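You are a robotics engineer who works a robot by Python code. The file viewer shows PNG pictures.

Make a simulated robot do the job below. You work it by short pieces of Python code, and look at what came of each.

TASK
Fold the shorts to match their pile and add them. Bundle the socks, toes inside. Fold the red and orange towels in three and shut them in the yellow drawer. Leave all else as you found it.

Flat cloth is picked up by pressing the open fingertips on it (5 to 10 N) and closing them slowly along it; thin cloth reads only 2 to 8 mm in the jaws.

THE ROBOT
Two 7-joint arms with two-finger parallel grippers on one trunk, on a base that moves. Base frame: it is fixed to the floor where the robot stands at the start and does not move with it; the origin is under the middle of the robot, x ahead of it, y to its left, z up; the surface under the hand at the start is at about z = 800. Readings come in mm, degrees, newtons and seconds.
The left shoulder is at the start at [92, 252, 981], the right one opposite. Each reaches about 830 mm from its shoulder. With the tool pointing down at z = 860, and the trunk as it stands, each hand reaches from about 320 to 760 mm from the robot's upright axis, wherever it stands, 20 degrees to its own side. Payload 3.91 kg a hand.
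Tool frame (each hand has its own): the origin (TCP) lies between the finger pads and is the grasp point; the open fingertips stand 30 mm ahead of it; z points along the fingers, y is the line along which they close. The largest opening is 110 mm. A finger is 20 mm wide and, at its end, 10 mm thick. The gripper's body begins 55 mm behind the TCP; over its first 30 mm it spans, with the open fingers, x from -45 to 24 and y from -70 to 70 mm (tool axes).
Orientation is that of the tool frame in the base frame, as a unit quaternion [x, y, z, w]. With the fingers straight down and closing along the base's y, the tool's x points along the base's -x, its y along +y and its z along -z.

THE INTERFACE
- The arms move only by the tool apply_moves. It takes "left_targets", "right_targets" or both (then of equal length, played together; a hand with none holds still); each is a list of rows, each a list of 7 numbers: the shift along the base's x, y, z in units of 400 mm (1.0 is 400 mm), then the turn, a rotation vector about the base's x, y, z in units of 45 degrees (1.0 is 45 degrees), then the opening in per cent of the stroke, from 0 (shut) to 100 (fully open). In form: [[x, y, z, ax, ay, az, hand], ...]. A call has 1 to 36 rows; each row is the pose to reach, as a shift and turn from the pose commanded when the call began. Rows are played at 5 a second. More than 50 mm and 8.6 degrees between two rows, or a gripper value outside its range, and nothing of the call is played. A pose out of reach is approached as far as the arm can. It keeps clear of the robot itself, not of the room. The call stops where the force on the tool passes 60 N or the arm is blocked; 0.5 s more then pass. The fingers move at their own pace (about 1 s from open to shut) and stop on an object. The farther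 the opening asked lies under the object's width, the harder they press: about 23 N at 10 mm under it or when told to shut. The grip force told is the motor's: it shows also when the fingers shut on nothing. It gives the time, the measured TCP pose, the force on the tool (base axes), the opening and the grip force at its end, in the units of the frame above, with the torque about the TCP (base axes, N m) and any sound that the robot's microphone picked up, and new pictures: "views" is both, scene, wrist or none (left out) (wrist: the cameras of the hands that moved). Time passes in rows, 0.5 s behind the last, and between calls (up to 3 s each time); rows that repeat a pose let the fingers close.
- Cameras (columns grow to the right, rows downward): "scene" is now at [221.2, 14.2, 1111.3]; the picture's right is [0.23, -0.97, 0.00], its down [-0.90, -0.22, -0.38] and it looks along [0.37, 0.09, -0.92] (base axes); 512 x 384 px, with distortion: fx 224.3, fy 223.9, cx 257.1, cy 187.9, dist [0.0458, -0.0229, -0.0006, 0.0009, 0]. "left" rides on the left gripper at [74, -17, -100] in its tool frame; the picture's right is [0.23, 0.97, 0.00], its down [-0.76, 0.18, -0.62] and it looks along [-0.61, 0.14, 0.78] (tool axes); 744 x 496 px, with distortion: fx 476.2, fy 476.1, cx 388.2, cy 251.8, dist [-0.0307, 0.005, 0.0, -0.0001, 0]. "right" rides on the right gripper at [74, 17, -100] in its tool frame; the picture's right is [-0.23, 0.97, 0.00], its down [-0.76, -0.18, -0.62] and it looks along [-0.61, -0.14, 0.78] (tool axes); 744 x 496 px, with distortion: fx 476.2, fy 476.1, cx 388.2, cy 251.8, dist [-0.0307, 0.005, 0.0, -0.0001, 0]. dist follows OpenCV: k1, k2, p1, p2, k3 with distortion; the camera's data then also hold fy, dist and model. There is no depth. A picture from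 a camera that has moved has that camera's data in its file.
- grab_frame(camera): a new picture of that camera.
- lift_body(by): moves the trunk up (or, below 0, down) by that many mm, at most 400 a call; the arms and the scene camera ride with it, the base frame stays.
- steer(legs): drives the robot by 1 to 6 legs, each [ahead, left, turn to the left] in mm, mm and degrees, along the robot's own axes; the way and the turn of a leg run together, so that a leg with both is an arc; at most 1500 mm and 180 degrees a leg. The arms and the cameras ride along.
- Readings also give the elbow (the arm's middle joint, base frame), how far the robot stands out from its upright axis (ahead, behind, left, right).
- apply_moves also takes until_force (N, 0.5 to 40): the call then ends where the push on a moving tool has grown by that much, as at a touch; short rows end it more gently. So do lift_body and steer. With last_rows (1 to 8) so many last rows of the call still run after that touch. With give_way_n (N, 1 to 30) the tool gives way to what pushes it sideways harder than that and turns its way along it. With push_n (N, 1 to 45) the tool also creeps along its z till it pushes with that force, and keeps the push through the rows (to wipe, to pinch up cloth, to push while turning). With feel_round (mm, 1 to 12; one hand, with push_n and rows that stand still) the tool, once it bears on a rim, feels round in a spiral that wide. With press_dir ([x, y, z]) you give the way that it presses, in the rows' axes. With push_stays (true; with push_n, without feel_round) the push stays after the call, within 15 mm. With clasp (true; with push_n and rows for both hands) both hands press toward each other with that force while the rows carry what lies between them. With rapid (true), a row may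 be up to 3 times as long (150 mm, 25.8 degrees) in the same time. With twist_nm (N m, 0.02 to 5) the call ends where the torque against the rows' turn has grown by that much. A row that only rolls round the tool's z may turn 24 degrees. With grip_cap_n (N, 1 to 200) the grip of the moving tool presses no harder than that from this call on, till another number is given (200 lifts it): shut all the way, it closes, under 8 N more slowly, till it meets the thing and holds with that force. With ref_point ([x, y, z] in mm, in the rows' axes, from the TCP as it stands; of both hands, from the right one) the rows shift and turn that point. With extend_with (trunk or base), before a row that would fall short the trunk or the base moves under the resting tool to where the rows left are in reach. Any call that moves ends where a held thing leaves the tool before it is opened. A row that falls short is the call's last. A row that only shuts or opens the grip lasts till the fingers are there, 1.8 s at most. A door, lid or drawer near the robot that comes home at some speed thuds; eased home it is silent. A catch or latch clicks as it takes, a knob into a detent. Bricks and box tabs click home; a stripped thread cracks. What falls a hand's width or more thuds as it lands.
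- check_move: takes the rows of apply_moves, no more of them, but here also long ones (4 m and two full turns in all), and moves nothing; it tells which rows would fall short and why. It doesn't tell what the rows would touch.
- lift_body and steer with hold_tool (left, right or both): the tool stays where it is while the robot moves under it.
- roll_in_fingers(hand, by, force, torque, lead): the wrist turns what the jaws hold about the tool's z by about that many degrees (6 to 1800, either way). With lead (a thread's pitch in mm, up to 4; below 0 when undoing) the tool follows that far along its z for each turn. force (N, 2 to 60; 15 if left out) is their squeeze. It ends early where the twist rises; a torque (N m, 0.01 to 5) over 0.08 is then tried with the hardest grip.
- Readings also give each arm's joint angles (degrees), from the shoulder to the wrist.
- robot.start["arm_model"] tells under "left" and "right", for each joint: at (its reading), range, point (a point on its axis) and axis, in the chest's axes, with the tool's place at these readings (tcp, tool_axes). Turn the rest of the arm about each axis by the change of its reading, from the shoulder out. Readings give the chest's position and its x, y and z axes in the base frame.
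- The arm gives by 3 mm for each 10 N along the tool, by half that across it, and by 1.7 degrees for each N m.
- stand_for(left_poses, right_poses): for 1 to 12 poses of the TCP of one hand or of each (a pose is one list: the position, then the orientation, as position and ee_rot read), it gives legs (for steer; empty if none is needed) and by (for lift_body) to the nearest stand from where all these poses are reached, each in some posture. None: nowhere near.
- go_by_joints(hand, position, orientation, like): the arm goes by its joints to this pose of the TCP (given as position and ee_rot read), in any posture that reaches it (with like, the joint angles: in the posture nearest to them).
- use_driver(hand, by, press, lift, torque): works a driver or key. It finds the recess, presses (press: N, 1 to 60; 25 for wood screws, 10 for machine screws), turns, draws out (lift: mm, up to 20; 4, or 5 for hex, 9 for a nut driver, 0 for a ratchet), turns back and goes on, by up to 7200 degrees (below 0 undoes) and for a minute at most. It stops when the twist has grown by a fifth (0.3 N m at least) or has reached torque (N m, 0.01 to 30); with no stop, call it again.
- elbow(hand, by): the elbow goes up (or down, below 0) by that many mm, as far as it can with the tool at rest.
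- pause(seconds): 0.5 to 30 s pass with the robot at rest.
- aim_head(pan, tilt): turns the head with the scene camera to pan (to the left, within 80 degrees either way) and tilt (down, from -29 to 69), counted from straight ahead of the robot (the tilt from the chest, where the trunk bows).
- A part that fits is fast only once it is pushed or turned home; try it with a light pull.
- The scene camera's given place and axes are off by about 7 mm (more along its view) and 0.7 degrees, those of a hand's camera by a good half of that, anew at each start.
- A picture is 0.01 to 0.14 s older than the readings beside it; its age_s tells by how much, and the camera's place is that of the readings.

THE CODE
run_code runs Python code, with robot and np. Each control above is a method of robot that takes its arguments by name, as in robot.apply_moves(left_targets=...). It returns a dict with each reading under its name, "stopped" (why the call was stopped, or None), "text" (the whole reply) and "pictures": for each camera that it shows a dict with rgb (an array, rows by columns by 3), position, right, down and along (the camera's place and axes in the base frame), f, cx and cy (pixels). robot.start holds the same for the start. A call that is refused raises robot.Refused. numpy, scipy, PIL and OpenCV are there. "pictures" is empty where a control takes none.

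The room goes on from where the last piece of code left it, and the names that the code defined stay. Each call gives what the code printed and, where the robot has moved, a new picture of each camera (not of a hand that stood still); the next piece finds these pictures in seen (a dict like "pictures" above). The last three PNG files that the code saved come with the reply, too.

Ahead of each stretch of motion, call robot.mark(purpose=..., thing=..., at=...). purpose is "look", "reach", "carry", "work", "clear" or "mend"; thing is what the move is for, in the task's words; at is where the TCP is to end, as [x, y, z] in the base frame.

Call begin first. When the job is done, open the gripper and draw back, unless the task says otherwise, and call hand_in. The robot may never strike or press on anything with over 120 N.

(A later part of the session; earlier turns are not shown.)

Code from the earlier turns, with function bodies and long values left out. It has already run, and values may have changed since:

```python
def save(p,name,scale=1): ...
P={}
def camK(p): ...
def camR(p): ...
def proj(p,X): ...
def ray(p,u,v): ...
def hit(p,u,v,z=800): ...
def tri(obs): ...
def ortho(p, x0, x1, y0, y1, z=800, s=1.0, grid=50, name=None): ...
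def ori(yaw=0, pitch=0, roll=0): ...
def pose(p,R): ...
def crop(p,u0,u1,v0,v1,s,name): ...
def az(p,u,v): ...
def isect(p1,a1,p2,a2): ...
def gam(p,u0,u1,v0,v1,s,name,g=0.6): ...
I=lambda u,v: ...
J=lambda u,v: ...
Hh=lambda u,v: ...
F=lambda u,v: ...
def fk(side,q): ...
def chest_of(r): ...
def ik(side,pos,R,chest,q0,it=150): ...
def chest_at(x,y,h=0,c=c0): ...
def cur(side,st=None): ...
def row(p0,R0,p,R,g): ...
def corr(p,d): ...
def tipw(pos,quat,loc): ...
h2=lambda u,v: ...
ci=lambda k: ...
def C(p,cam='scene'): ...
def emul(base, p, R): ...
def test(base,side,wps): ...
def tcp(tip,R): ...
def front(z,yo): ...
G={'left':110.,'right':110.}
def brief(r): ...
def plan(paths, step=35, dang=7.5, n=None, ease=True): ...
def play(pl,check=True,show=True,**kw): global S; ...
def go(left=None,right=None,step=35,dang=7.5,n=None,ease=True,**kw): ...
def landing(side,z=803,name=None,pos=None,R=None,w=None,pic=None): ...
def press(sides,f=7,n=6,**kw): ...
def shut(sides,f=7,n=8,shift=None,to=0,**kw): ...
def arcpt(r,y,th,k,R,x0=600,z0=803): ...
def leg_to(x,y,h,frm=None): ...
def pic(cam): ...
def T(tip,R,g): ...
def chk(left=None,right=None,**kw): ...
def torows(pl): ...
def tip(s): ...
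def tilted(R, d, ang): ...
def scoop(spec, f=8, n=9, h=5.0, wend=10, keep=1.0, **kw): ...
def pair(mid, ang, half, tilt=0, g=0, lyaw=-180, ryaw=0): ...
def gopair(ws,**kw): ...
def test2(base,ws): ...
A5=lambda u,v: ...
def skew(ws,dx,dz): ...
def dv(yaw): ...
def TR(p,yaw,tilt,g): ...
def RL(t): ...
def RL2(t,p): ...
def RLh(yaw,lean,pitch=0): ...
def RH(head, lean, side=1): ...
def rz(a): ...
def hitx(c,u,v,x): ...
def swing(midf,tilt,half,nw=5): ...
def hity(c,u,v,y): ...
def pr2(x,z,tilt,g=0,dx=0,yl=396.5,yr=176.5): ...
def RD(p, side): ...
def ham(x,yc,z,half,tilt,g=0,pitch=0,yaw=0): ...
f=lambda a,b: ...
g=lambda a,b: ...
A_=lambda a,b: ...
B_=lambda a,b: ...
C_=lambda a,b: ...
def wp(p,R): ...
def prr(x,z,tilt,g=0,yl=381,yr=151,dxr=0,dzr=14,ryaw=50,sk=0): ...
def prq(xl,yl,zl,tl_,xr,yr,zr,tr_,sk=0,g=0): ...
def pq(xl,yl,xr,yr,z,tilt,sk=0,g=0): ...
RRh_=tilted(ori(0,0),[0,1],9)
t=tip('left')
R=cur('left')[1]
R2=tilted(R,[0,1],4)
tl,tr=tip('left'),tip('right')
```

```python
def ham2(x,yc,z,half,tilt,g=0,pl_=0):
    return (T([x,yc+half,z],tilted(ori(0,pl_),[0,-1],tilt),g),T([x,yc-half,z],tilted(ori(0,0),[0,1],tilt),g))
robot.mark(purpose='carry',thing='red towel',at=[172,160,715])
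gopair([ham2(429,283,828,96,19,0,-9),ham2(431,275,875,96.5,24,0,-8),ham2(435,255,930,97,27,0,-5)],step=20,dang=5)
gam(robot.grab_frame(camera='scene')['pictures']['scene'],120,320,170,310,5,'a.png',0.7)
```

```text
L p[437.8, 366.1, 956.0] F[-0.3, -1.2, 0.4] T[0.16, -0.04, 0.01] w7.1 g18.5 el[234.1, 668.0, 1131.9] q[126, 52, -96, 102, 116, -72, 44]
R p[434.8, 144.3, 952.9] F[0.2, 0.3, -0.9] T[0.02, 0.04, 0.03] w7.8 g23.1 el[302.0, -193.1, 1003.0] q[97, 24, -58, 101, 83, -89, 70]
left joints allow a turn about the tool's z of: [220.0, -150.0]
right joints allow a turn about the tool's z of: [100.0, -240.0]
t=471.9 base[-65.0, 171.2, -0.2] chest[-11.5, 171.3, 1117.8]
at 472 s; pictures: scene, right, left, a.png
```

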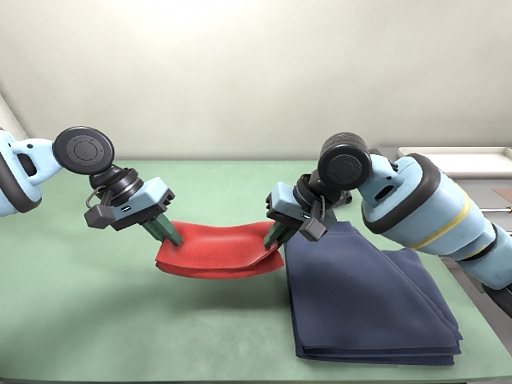

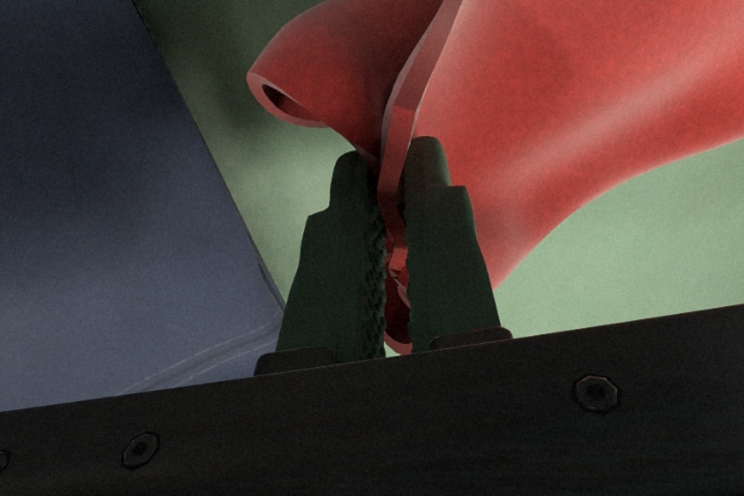

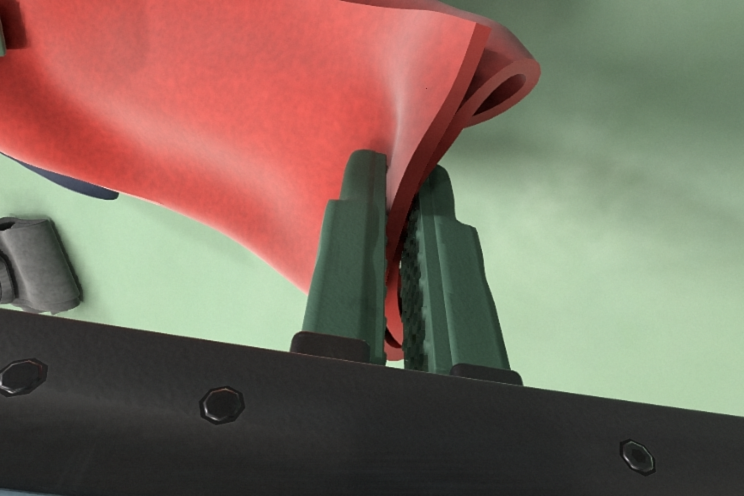

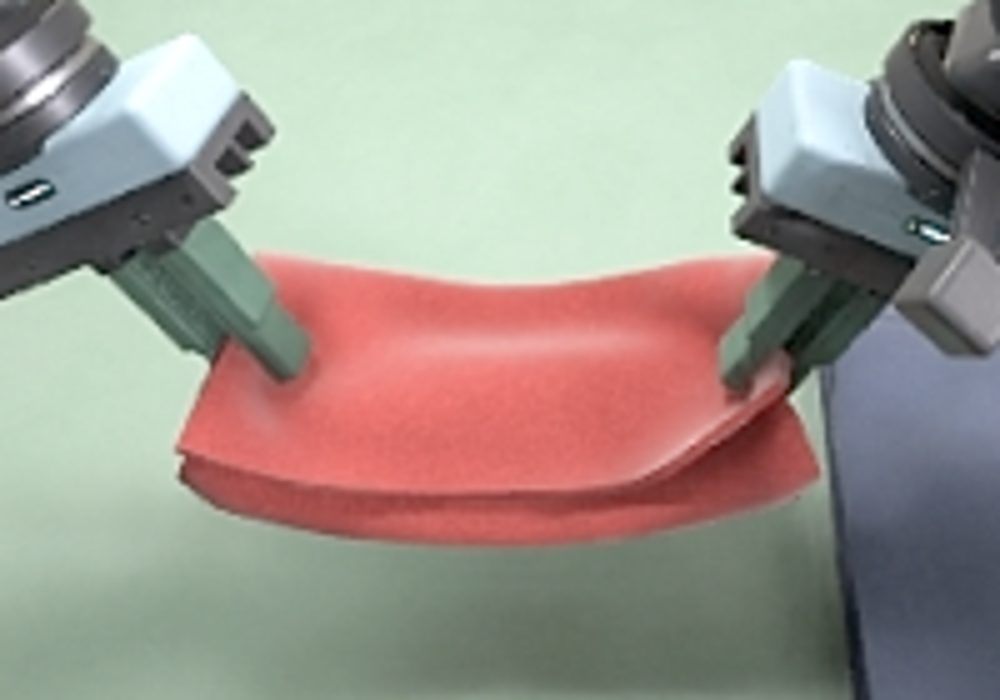

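```python
a=(-135,35,0); b=(-340,-15,0)
print(test2(b,[ham(172,52,880,97,26),ham(172,52,690,96,20),ham(172,52,700,140,5),ham(172,52,860,148,2)]))
print(test(b,'right',[(np.array([10,48,712]),RD(50,'right')),(np.array([215,48,704]),RD(50,'right'))]))
robot.mark(purpose='carry',thing='red towel',at=[172,160,715])
S=robot.steer(legs=[leg_to(*a),leg_to(*b,frm=a)]); brief(S)
P['d6']=S['pictures']['scene']
ortho(C(P['d6']),50,300,-130,230,z=680,s=2.5,name='b.png');
```

```text
every row is in reach
every row is in reach
L p[162.8, 182.0, 955.8] F[0.1, -1.5, 0.9] T[0.24, 0.01, -0.03] w7.1 g18.8 el[-43.1, 482.2, 1132.1] q[126, 52, -96, 102, 116, -72, 44]
R p[162.0, -39.3, 952.6] F[-0.2, 0.4, -0.5] T[-0.03, -0.01, 0.01] w7.8 g22.4 el[32.2, -377.9, 1003.0] q[97, 24, -58, 101, 83, -89, 70]
t=475.3 base[-331.5, -19.2, 0.2] chest[-284.6, -15.7, 1117.8]
at 475 s; pictures: scene, right, left, b.png
```

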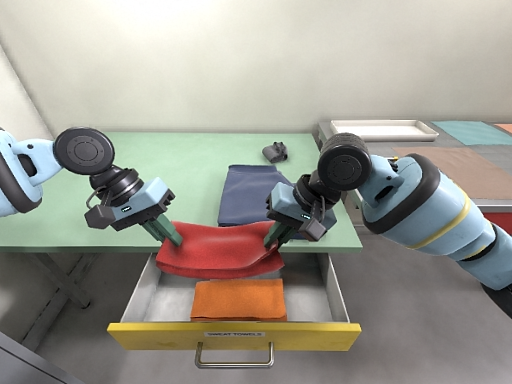

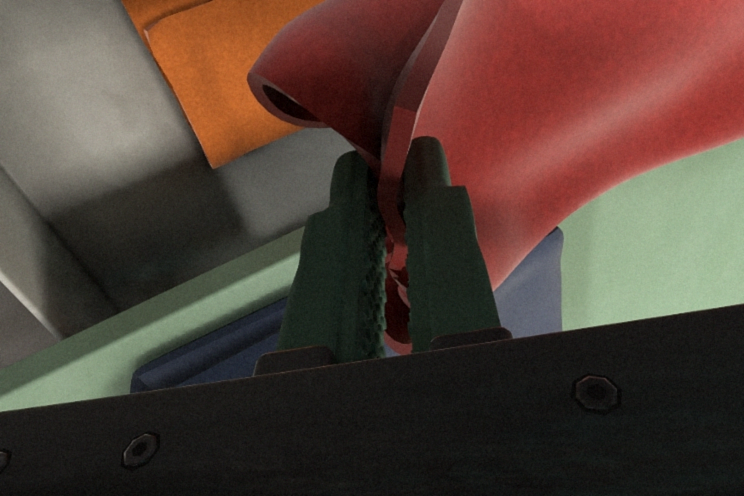

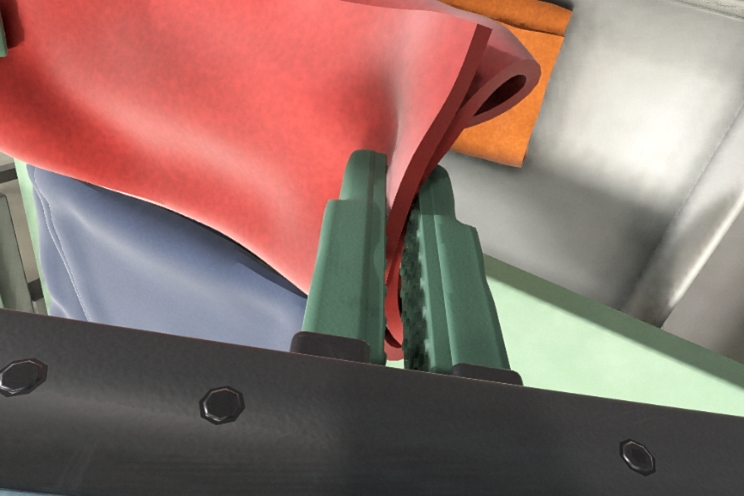

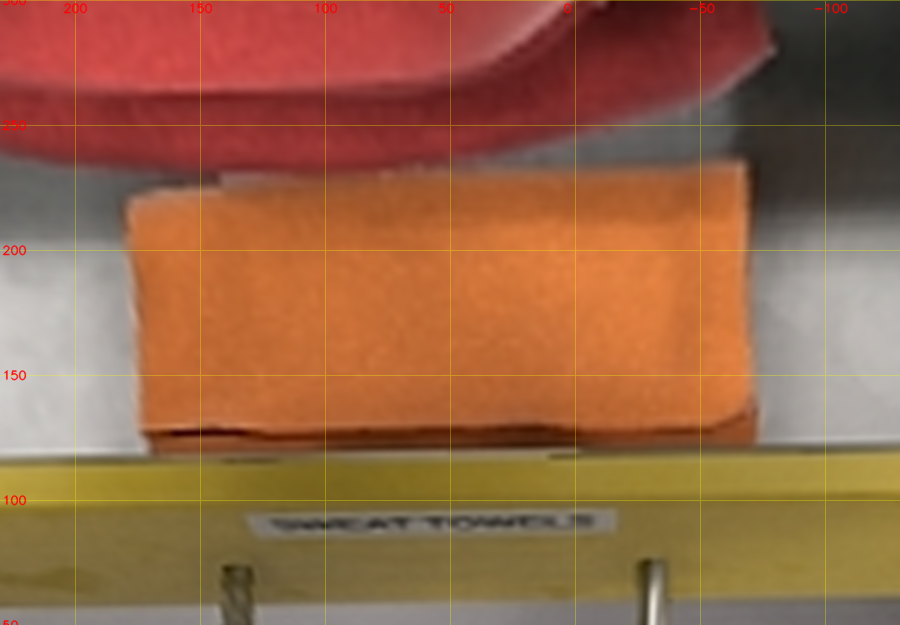

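```python
robot.mark(purpose='carry',thing='red towel',at=[172,158,718])
gopair([ham2(168,58,870,97,26,0,-2),ham2(171,52,790,97,24),ham2(171,52,715,96.5,21)],step=30,dang=6,show=False)
gopair([ham2(171,52,690,96,20)],step=8,until_force=3)
print(S['stopped'],tip('left'),tip('right'))
```

```text
L p[171.1, 158.1, 718.5] F[-0.5, -0.2, 1.4] T[-0.02, 0.02, 0.01] w6.9 g19.1 el[-6.9, 433.0, 1038.1] q[106, 41, -108, 92, 93, -48, 47]
R p[171.2, -54.2, 718.3] F[-0.1, -0.6, 0.6] T[0.13, 0.0, 0.02] w7.6 g22.0 el[-12.0, -367.0, 915.1] q[80, 22, -71, 87, 65, -73, 57]
left joints allow a turn about the tool's z of: [220.0, -140.0]
right joints allow a turn about the tool's z of: [150.0, -230.0]
t=479.4 base[-331.9, -19.3, 0.2] chest[-284.3, -15.6, 1117.4]
None [171.1 147.8 690.3] [171.2 -43.9 690.1]
at 479 s; pictures: scene, right, left
```

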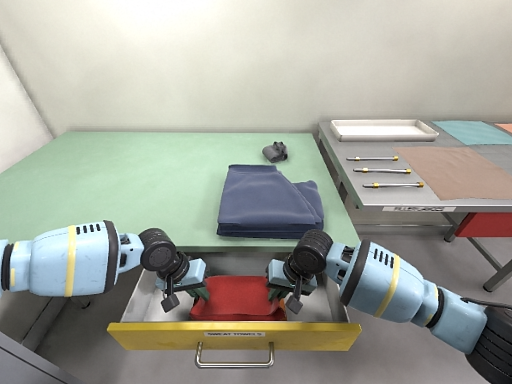

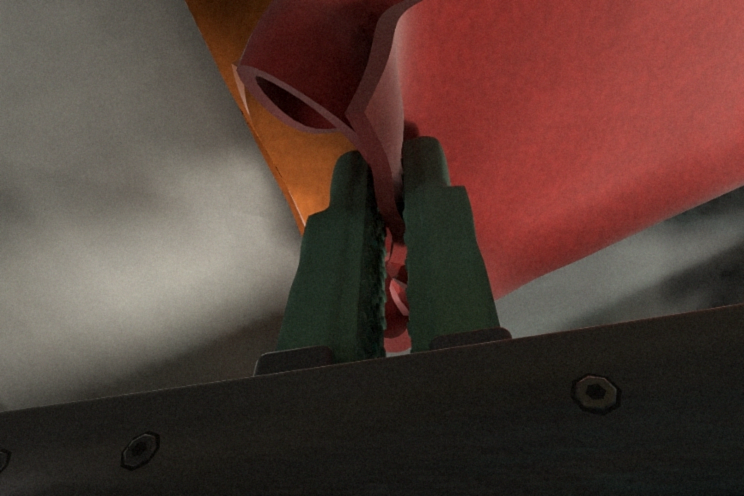

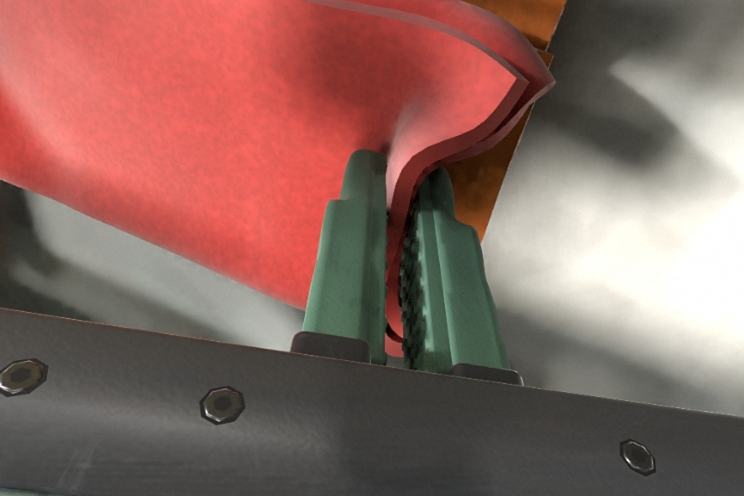

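```python
robot.mark(purpose='clear',thing='red towel',at=[165,200,880])
G['left']=7.;G['right']=7.5
ws=[ham(171,52,694,102,16,20),ham(171,52,697,112,10,34),ham(171,52,699,138,5,34),ham(171,52,724,146,3,34),ham(165,52,800,148,2,34),ham(140,52,850,150,2,34)]
gopair(ws,step=25,dang=6)
P['d7']=robot.grab_frame(camera='scene')['pictures']['scene']
gam(P['d7'],140,340,235,355,5,'a.png',0.8)
ortho(C(P['d7']),50,300,-130,230,z=693,s=2.5,name='b.png');
```

```text
L p[140.1, 203.6, 880.0] F[-0.4, 0.1, 0.1] T[0.0, -0.06, 0.0] w34.0 g0.2 el[-23.0, 460.9, 1143.9] q[130, 47, -110, 112, 93, -74, 63]
R p[140.2, -99.1, 880.6] F[-0.2, -0.3, -0.2] T[0.06, -0.03, 0.02] w34.4 g0.1 el[30.0, -387.9, 1012.1] q[100, 26, -72, 105, 75, -100, 74]
left joints allow a turn about the tool's z of: [230.0, -110.0]
right joints allow a turn about the tool's z of: [100.0, -240.0]
t=482.1 base[-331.8, -19.2, 0.2] chest[-284.2, -15.5, 1117.8]
at 482 s; pictures: scene, right, left, a.png, b.png
```

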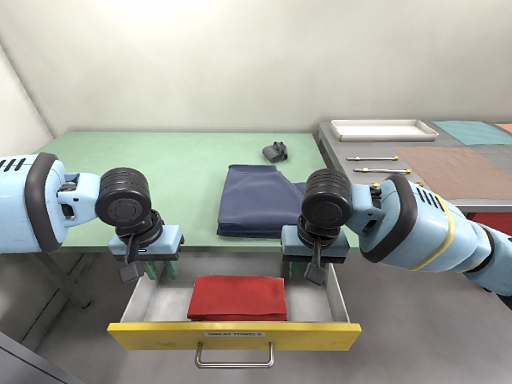

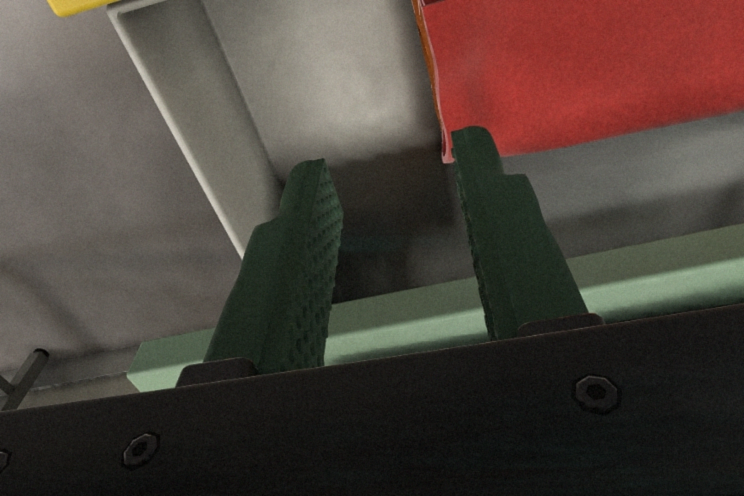

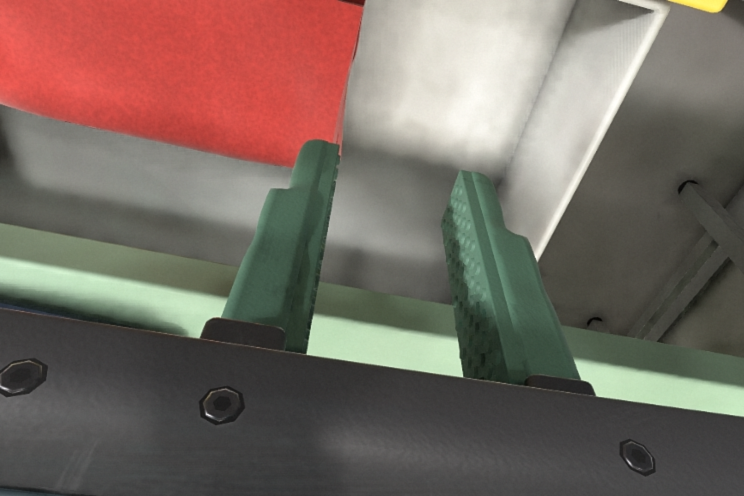

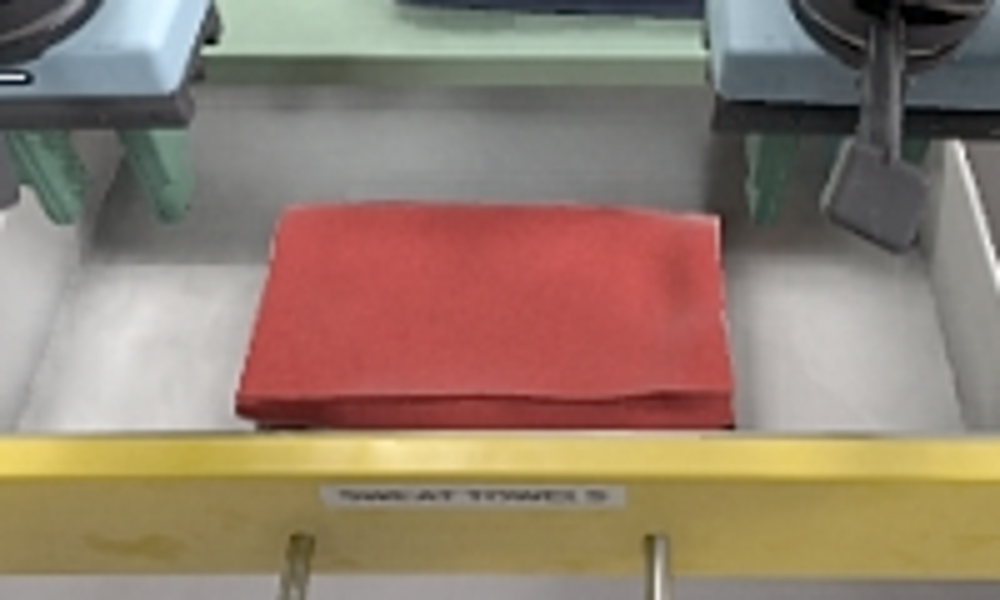

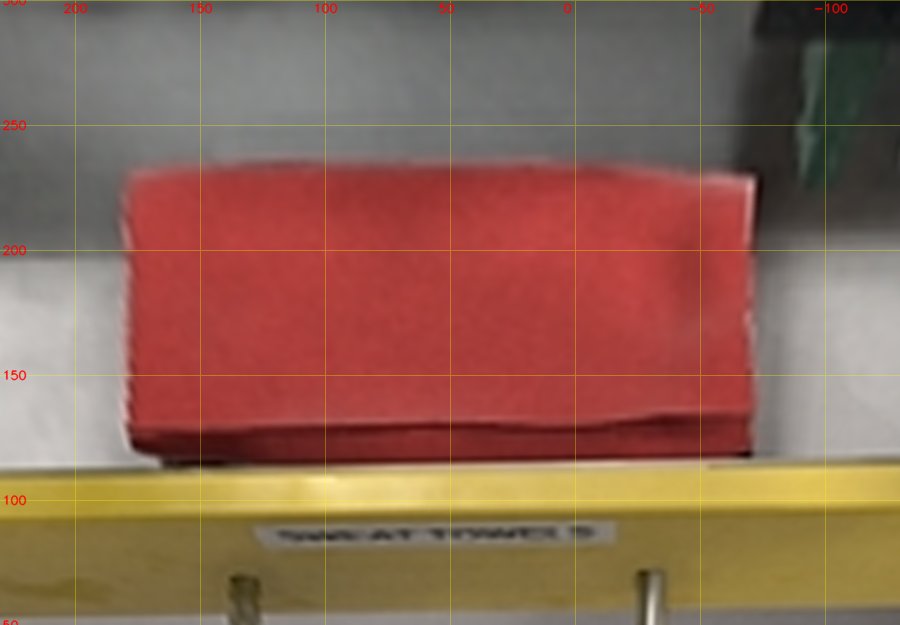

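```python
RP=ori(0,52)
Rw=[T([75,-45,838],ori(0,25),15),T([38,5,775],ori(0,47),0),T([52,15,728],RP,0)]
print(chk(right=Rw+[T([265,15,728],RP,0)],step=30,dang=7))
robot.mark(purpose='reach',thing='yellow drawer',at=[float(v) for v in Rw[-1][0]])
go(right=Rw,step=30,dang=7,show=False)
robot.mark(purpose='work',thing='yellow drawer',at=[float(v) for v in tcp([262,15,728],RP)])
xs=52+np.cumsum([5,6,6,9,13,16,17,17,17,17,17,15,13,10,7,5])
play({'right':[T([x,15,728],RP,0) for x in xs]})
play({'right':[T([x,15,728],RP,0) for x in np.arange(xs[-1]+3,277,3)]},until_force=9)
print(S['stopped'],tip('right')); print([l for l in S['text'].split('\n') if 'sound' in l or 'hear' in l])
```

```text
every row is in reach
L p[139.5, 203.0, 879.8] F[-0.4, 0.0, 0.4] T[0.0, -0.04, 0.0] w34.0 g0.1 el[-23.0, 460.9, 1143.9] q[130, 47, -110, 112, 93, -74, 63]
R p[216.8, 15.2, 746.3] F[-4.1, 1.4, -0.4] T[0.02, -0.02, 0.08] w0.0 g16.1 el[54.9, -255.0, 1016.9] q[106, 2, -118, 89, 21, -75, 115]
right joints allow a turn about the tool's z of: [130.0, -90.0]
t=488.5 base[-331.8, -19.2, 0.2] chest[-284.8, -15.6, 1117.3]
L p[139.5, 202.8, 879.8] F[-0.5, -0.2, 0.2] T[0.01, -0.05, -0.01] w34.0 g0.1 el[-23.0, 460.9, 1143.9] q[130, 47, -110, 112, 93, -74, 63]
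R p[236.5, 15.1, 746.7] F[-3.5, -0.3, -0.6] T[-0.01, -0.02, 0.05] w0.0 g16.9 el[54.0, -252.0, 1014.1] q[105, 2, -117, 84, 21, -73, 112]
right joints allow a turn about the tool's z of: [130.0, -100.0]
heard: thud
stopped in row 9 (right hand): the force on the tool changed by as much as was asked; the commanded pose now lies on the row's line, as far along as the tool got
t=490.8 base[-331.7, -19.2, 0.2] chest[-284.8, -15.8, 1117.3]
stopped in row 9 (right hand): the force on the tool changed by as much as was asked; the commanded pose now lies on the row's line, as far along as the tool got [260.2  15.  728.3]
['heard: thud']
at 491 s; pictures: scene, right
```

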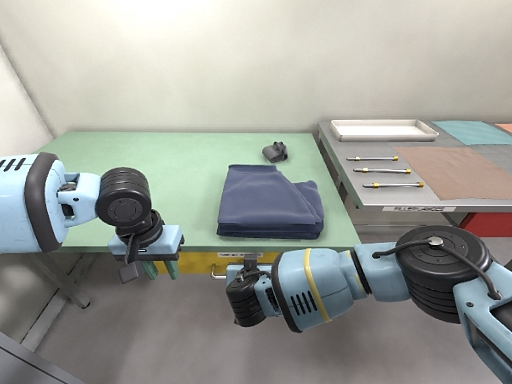

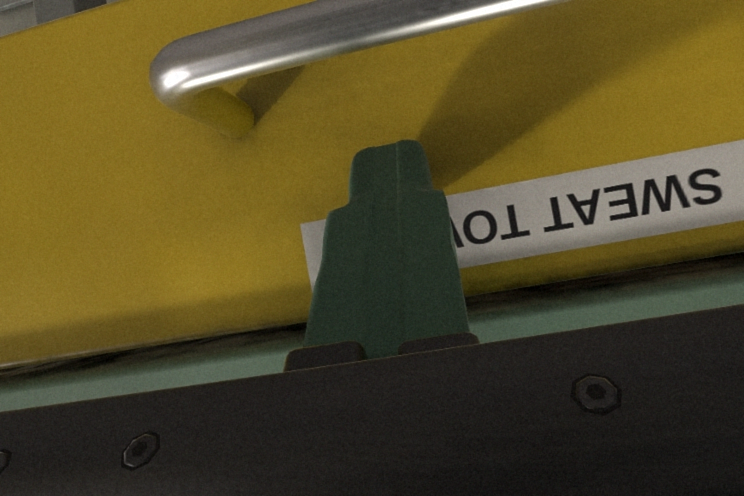

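```python
Rw=[T([215,10,755],RP,10),T([150,-70,850],ori(0,28),40),T([130,-210,930],ori(0,5),60)]
pL,RL0=cur('left'); Lw=[(pL+np.array([-3,5,20]),RL0,38),(pL+np.array([-8,20,55]),ori(0),50),(pL+np.array([-10,35,80]),ori(0),60)]
print(chk(left=Lw,right=Rw,step=35,dang=7))
robot.mark(purpose='clear',thing='yellow drawer',at=[float(v) for v in Rw[-1][0]])
go(left=Lw,right=Rw,step=35,dang=7)
P['f1']=robot.grab_frame(camera='scene')['pictures']['scene']
gam(P['f1'],130,370,120,310,4,'a.png',0.8)
```

```text
every row is in reach
L p[129.2, 238.4, 959.5] F[-0.3, -0.2, -0.2] T[0.03, -0.03, -0.02] w60.1 g0.0 el[-55.0, 484.9, 1172.2] q[138, 53, -106, 114, 100, -85, 59]
R p[127.9, -210.8, 960.3] F[0.0, 0.2, -0.7] T[-0.01, 0.0, 0.0] w58.6 g0.1 el[-20.1, -490.9, 1143.0] q[128, 47, -93, 118, 92, -89, 71]
left joints allow a turn about the tool's z of: [230.0, -110.0]
right joints allow a turn about the tool's z of: [100.0, -240.0]
t=493.8 base[-331.8, -19.2, 0.2] chest[-284.5, -15.8, 1117.5]
at 494 s; pictures: scene, right, left, a.png
```

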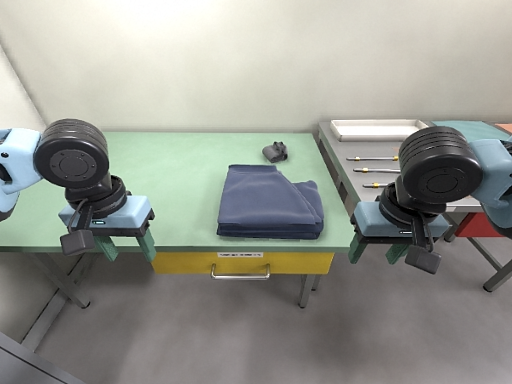

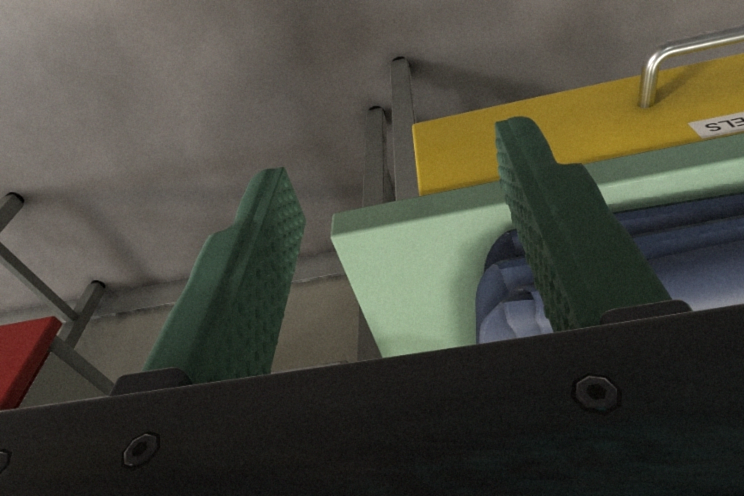

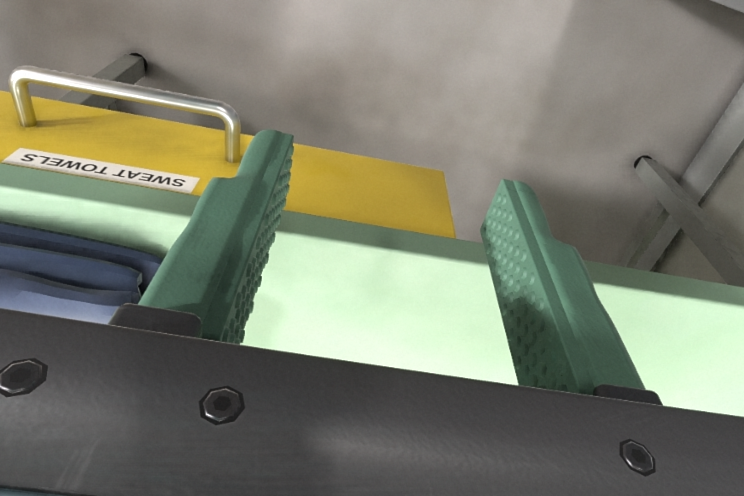

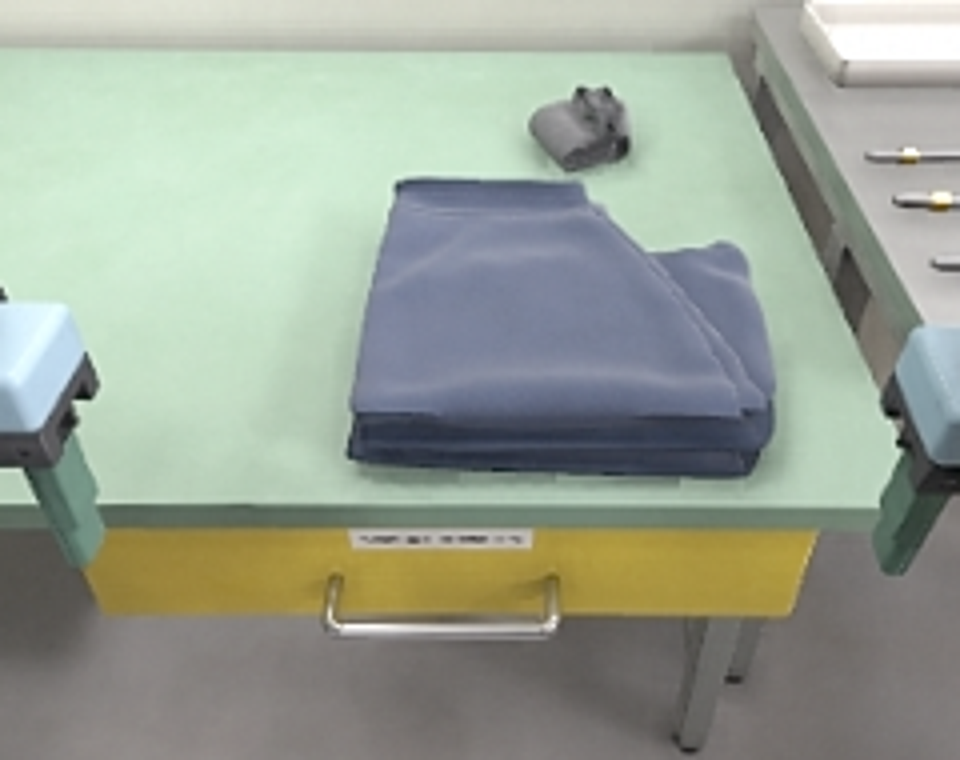

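```python
cl=C(seen['left'],'left');cr=C(seen['right'],'right');sc=C(P['f1'])
print('mountR',tri([(cl,28,123),(cr,647,105),(sc,130+553/4,120+579/4)]))
print('mountL',tri([(cl,233,159),(sc,130+335/4,120+579/4)]))
print('bendR',tri([(cl,19,74),(cr,655,54),(sc,130+552/4,120+627/4)]))
gam(P['f1'],255,295,135,170,20,'a.png',0.7)
gam(P['r14'],305,365,170,215,14,'b.png',0.7)
```

```text
mountR (array([264.3, -27.3, 705.9]), [[-1.2, -0.8], [-1.8, -2.0], [-0.6, -0.8]])
mountL (array([263.5, 133. , 701. ]), [[0.4, -1.4], [0.1, -0.4]])
bendR (array([225.6, -26. , 704.1]), [[-1.1, -0.7], [-1.5, -0.3], [-0.5, -0.3]])
at 494 s; pictures: a.png, b.png
```

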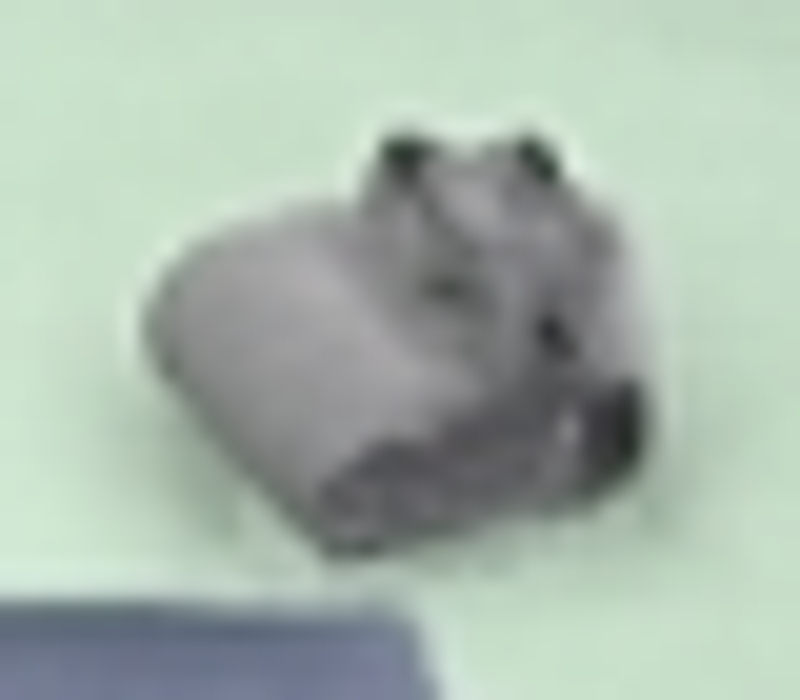

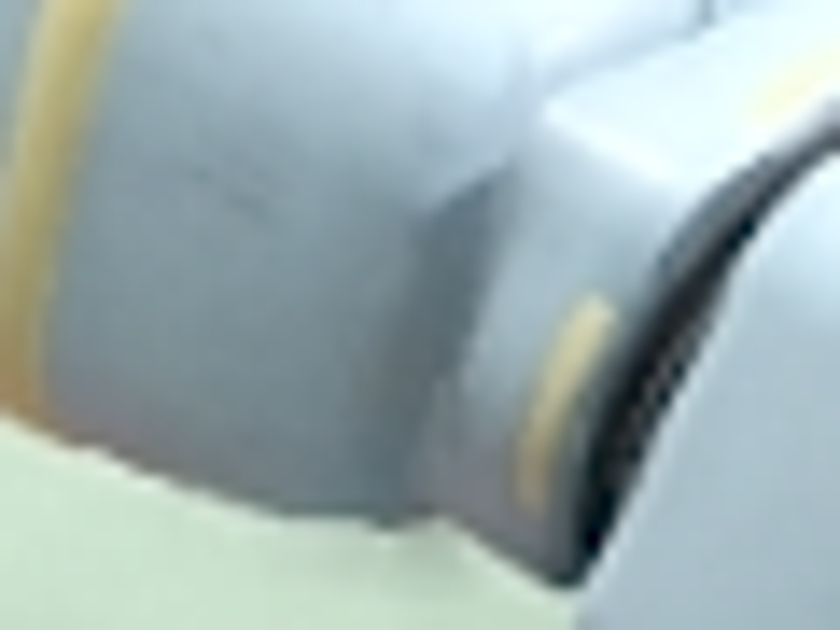

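Request:
hand_in()

```text
Handed in.
```

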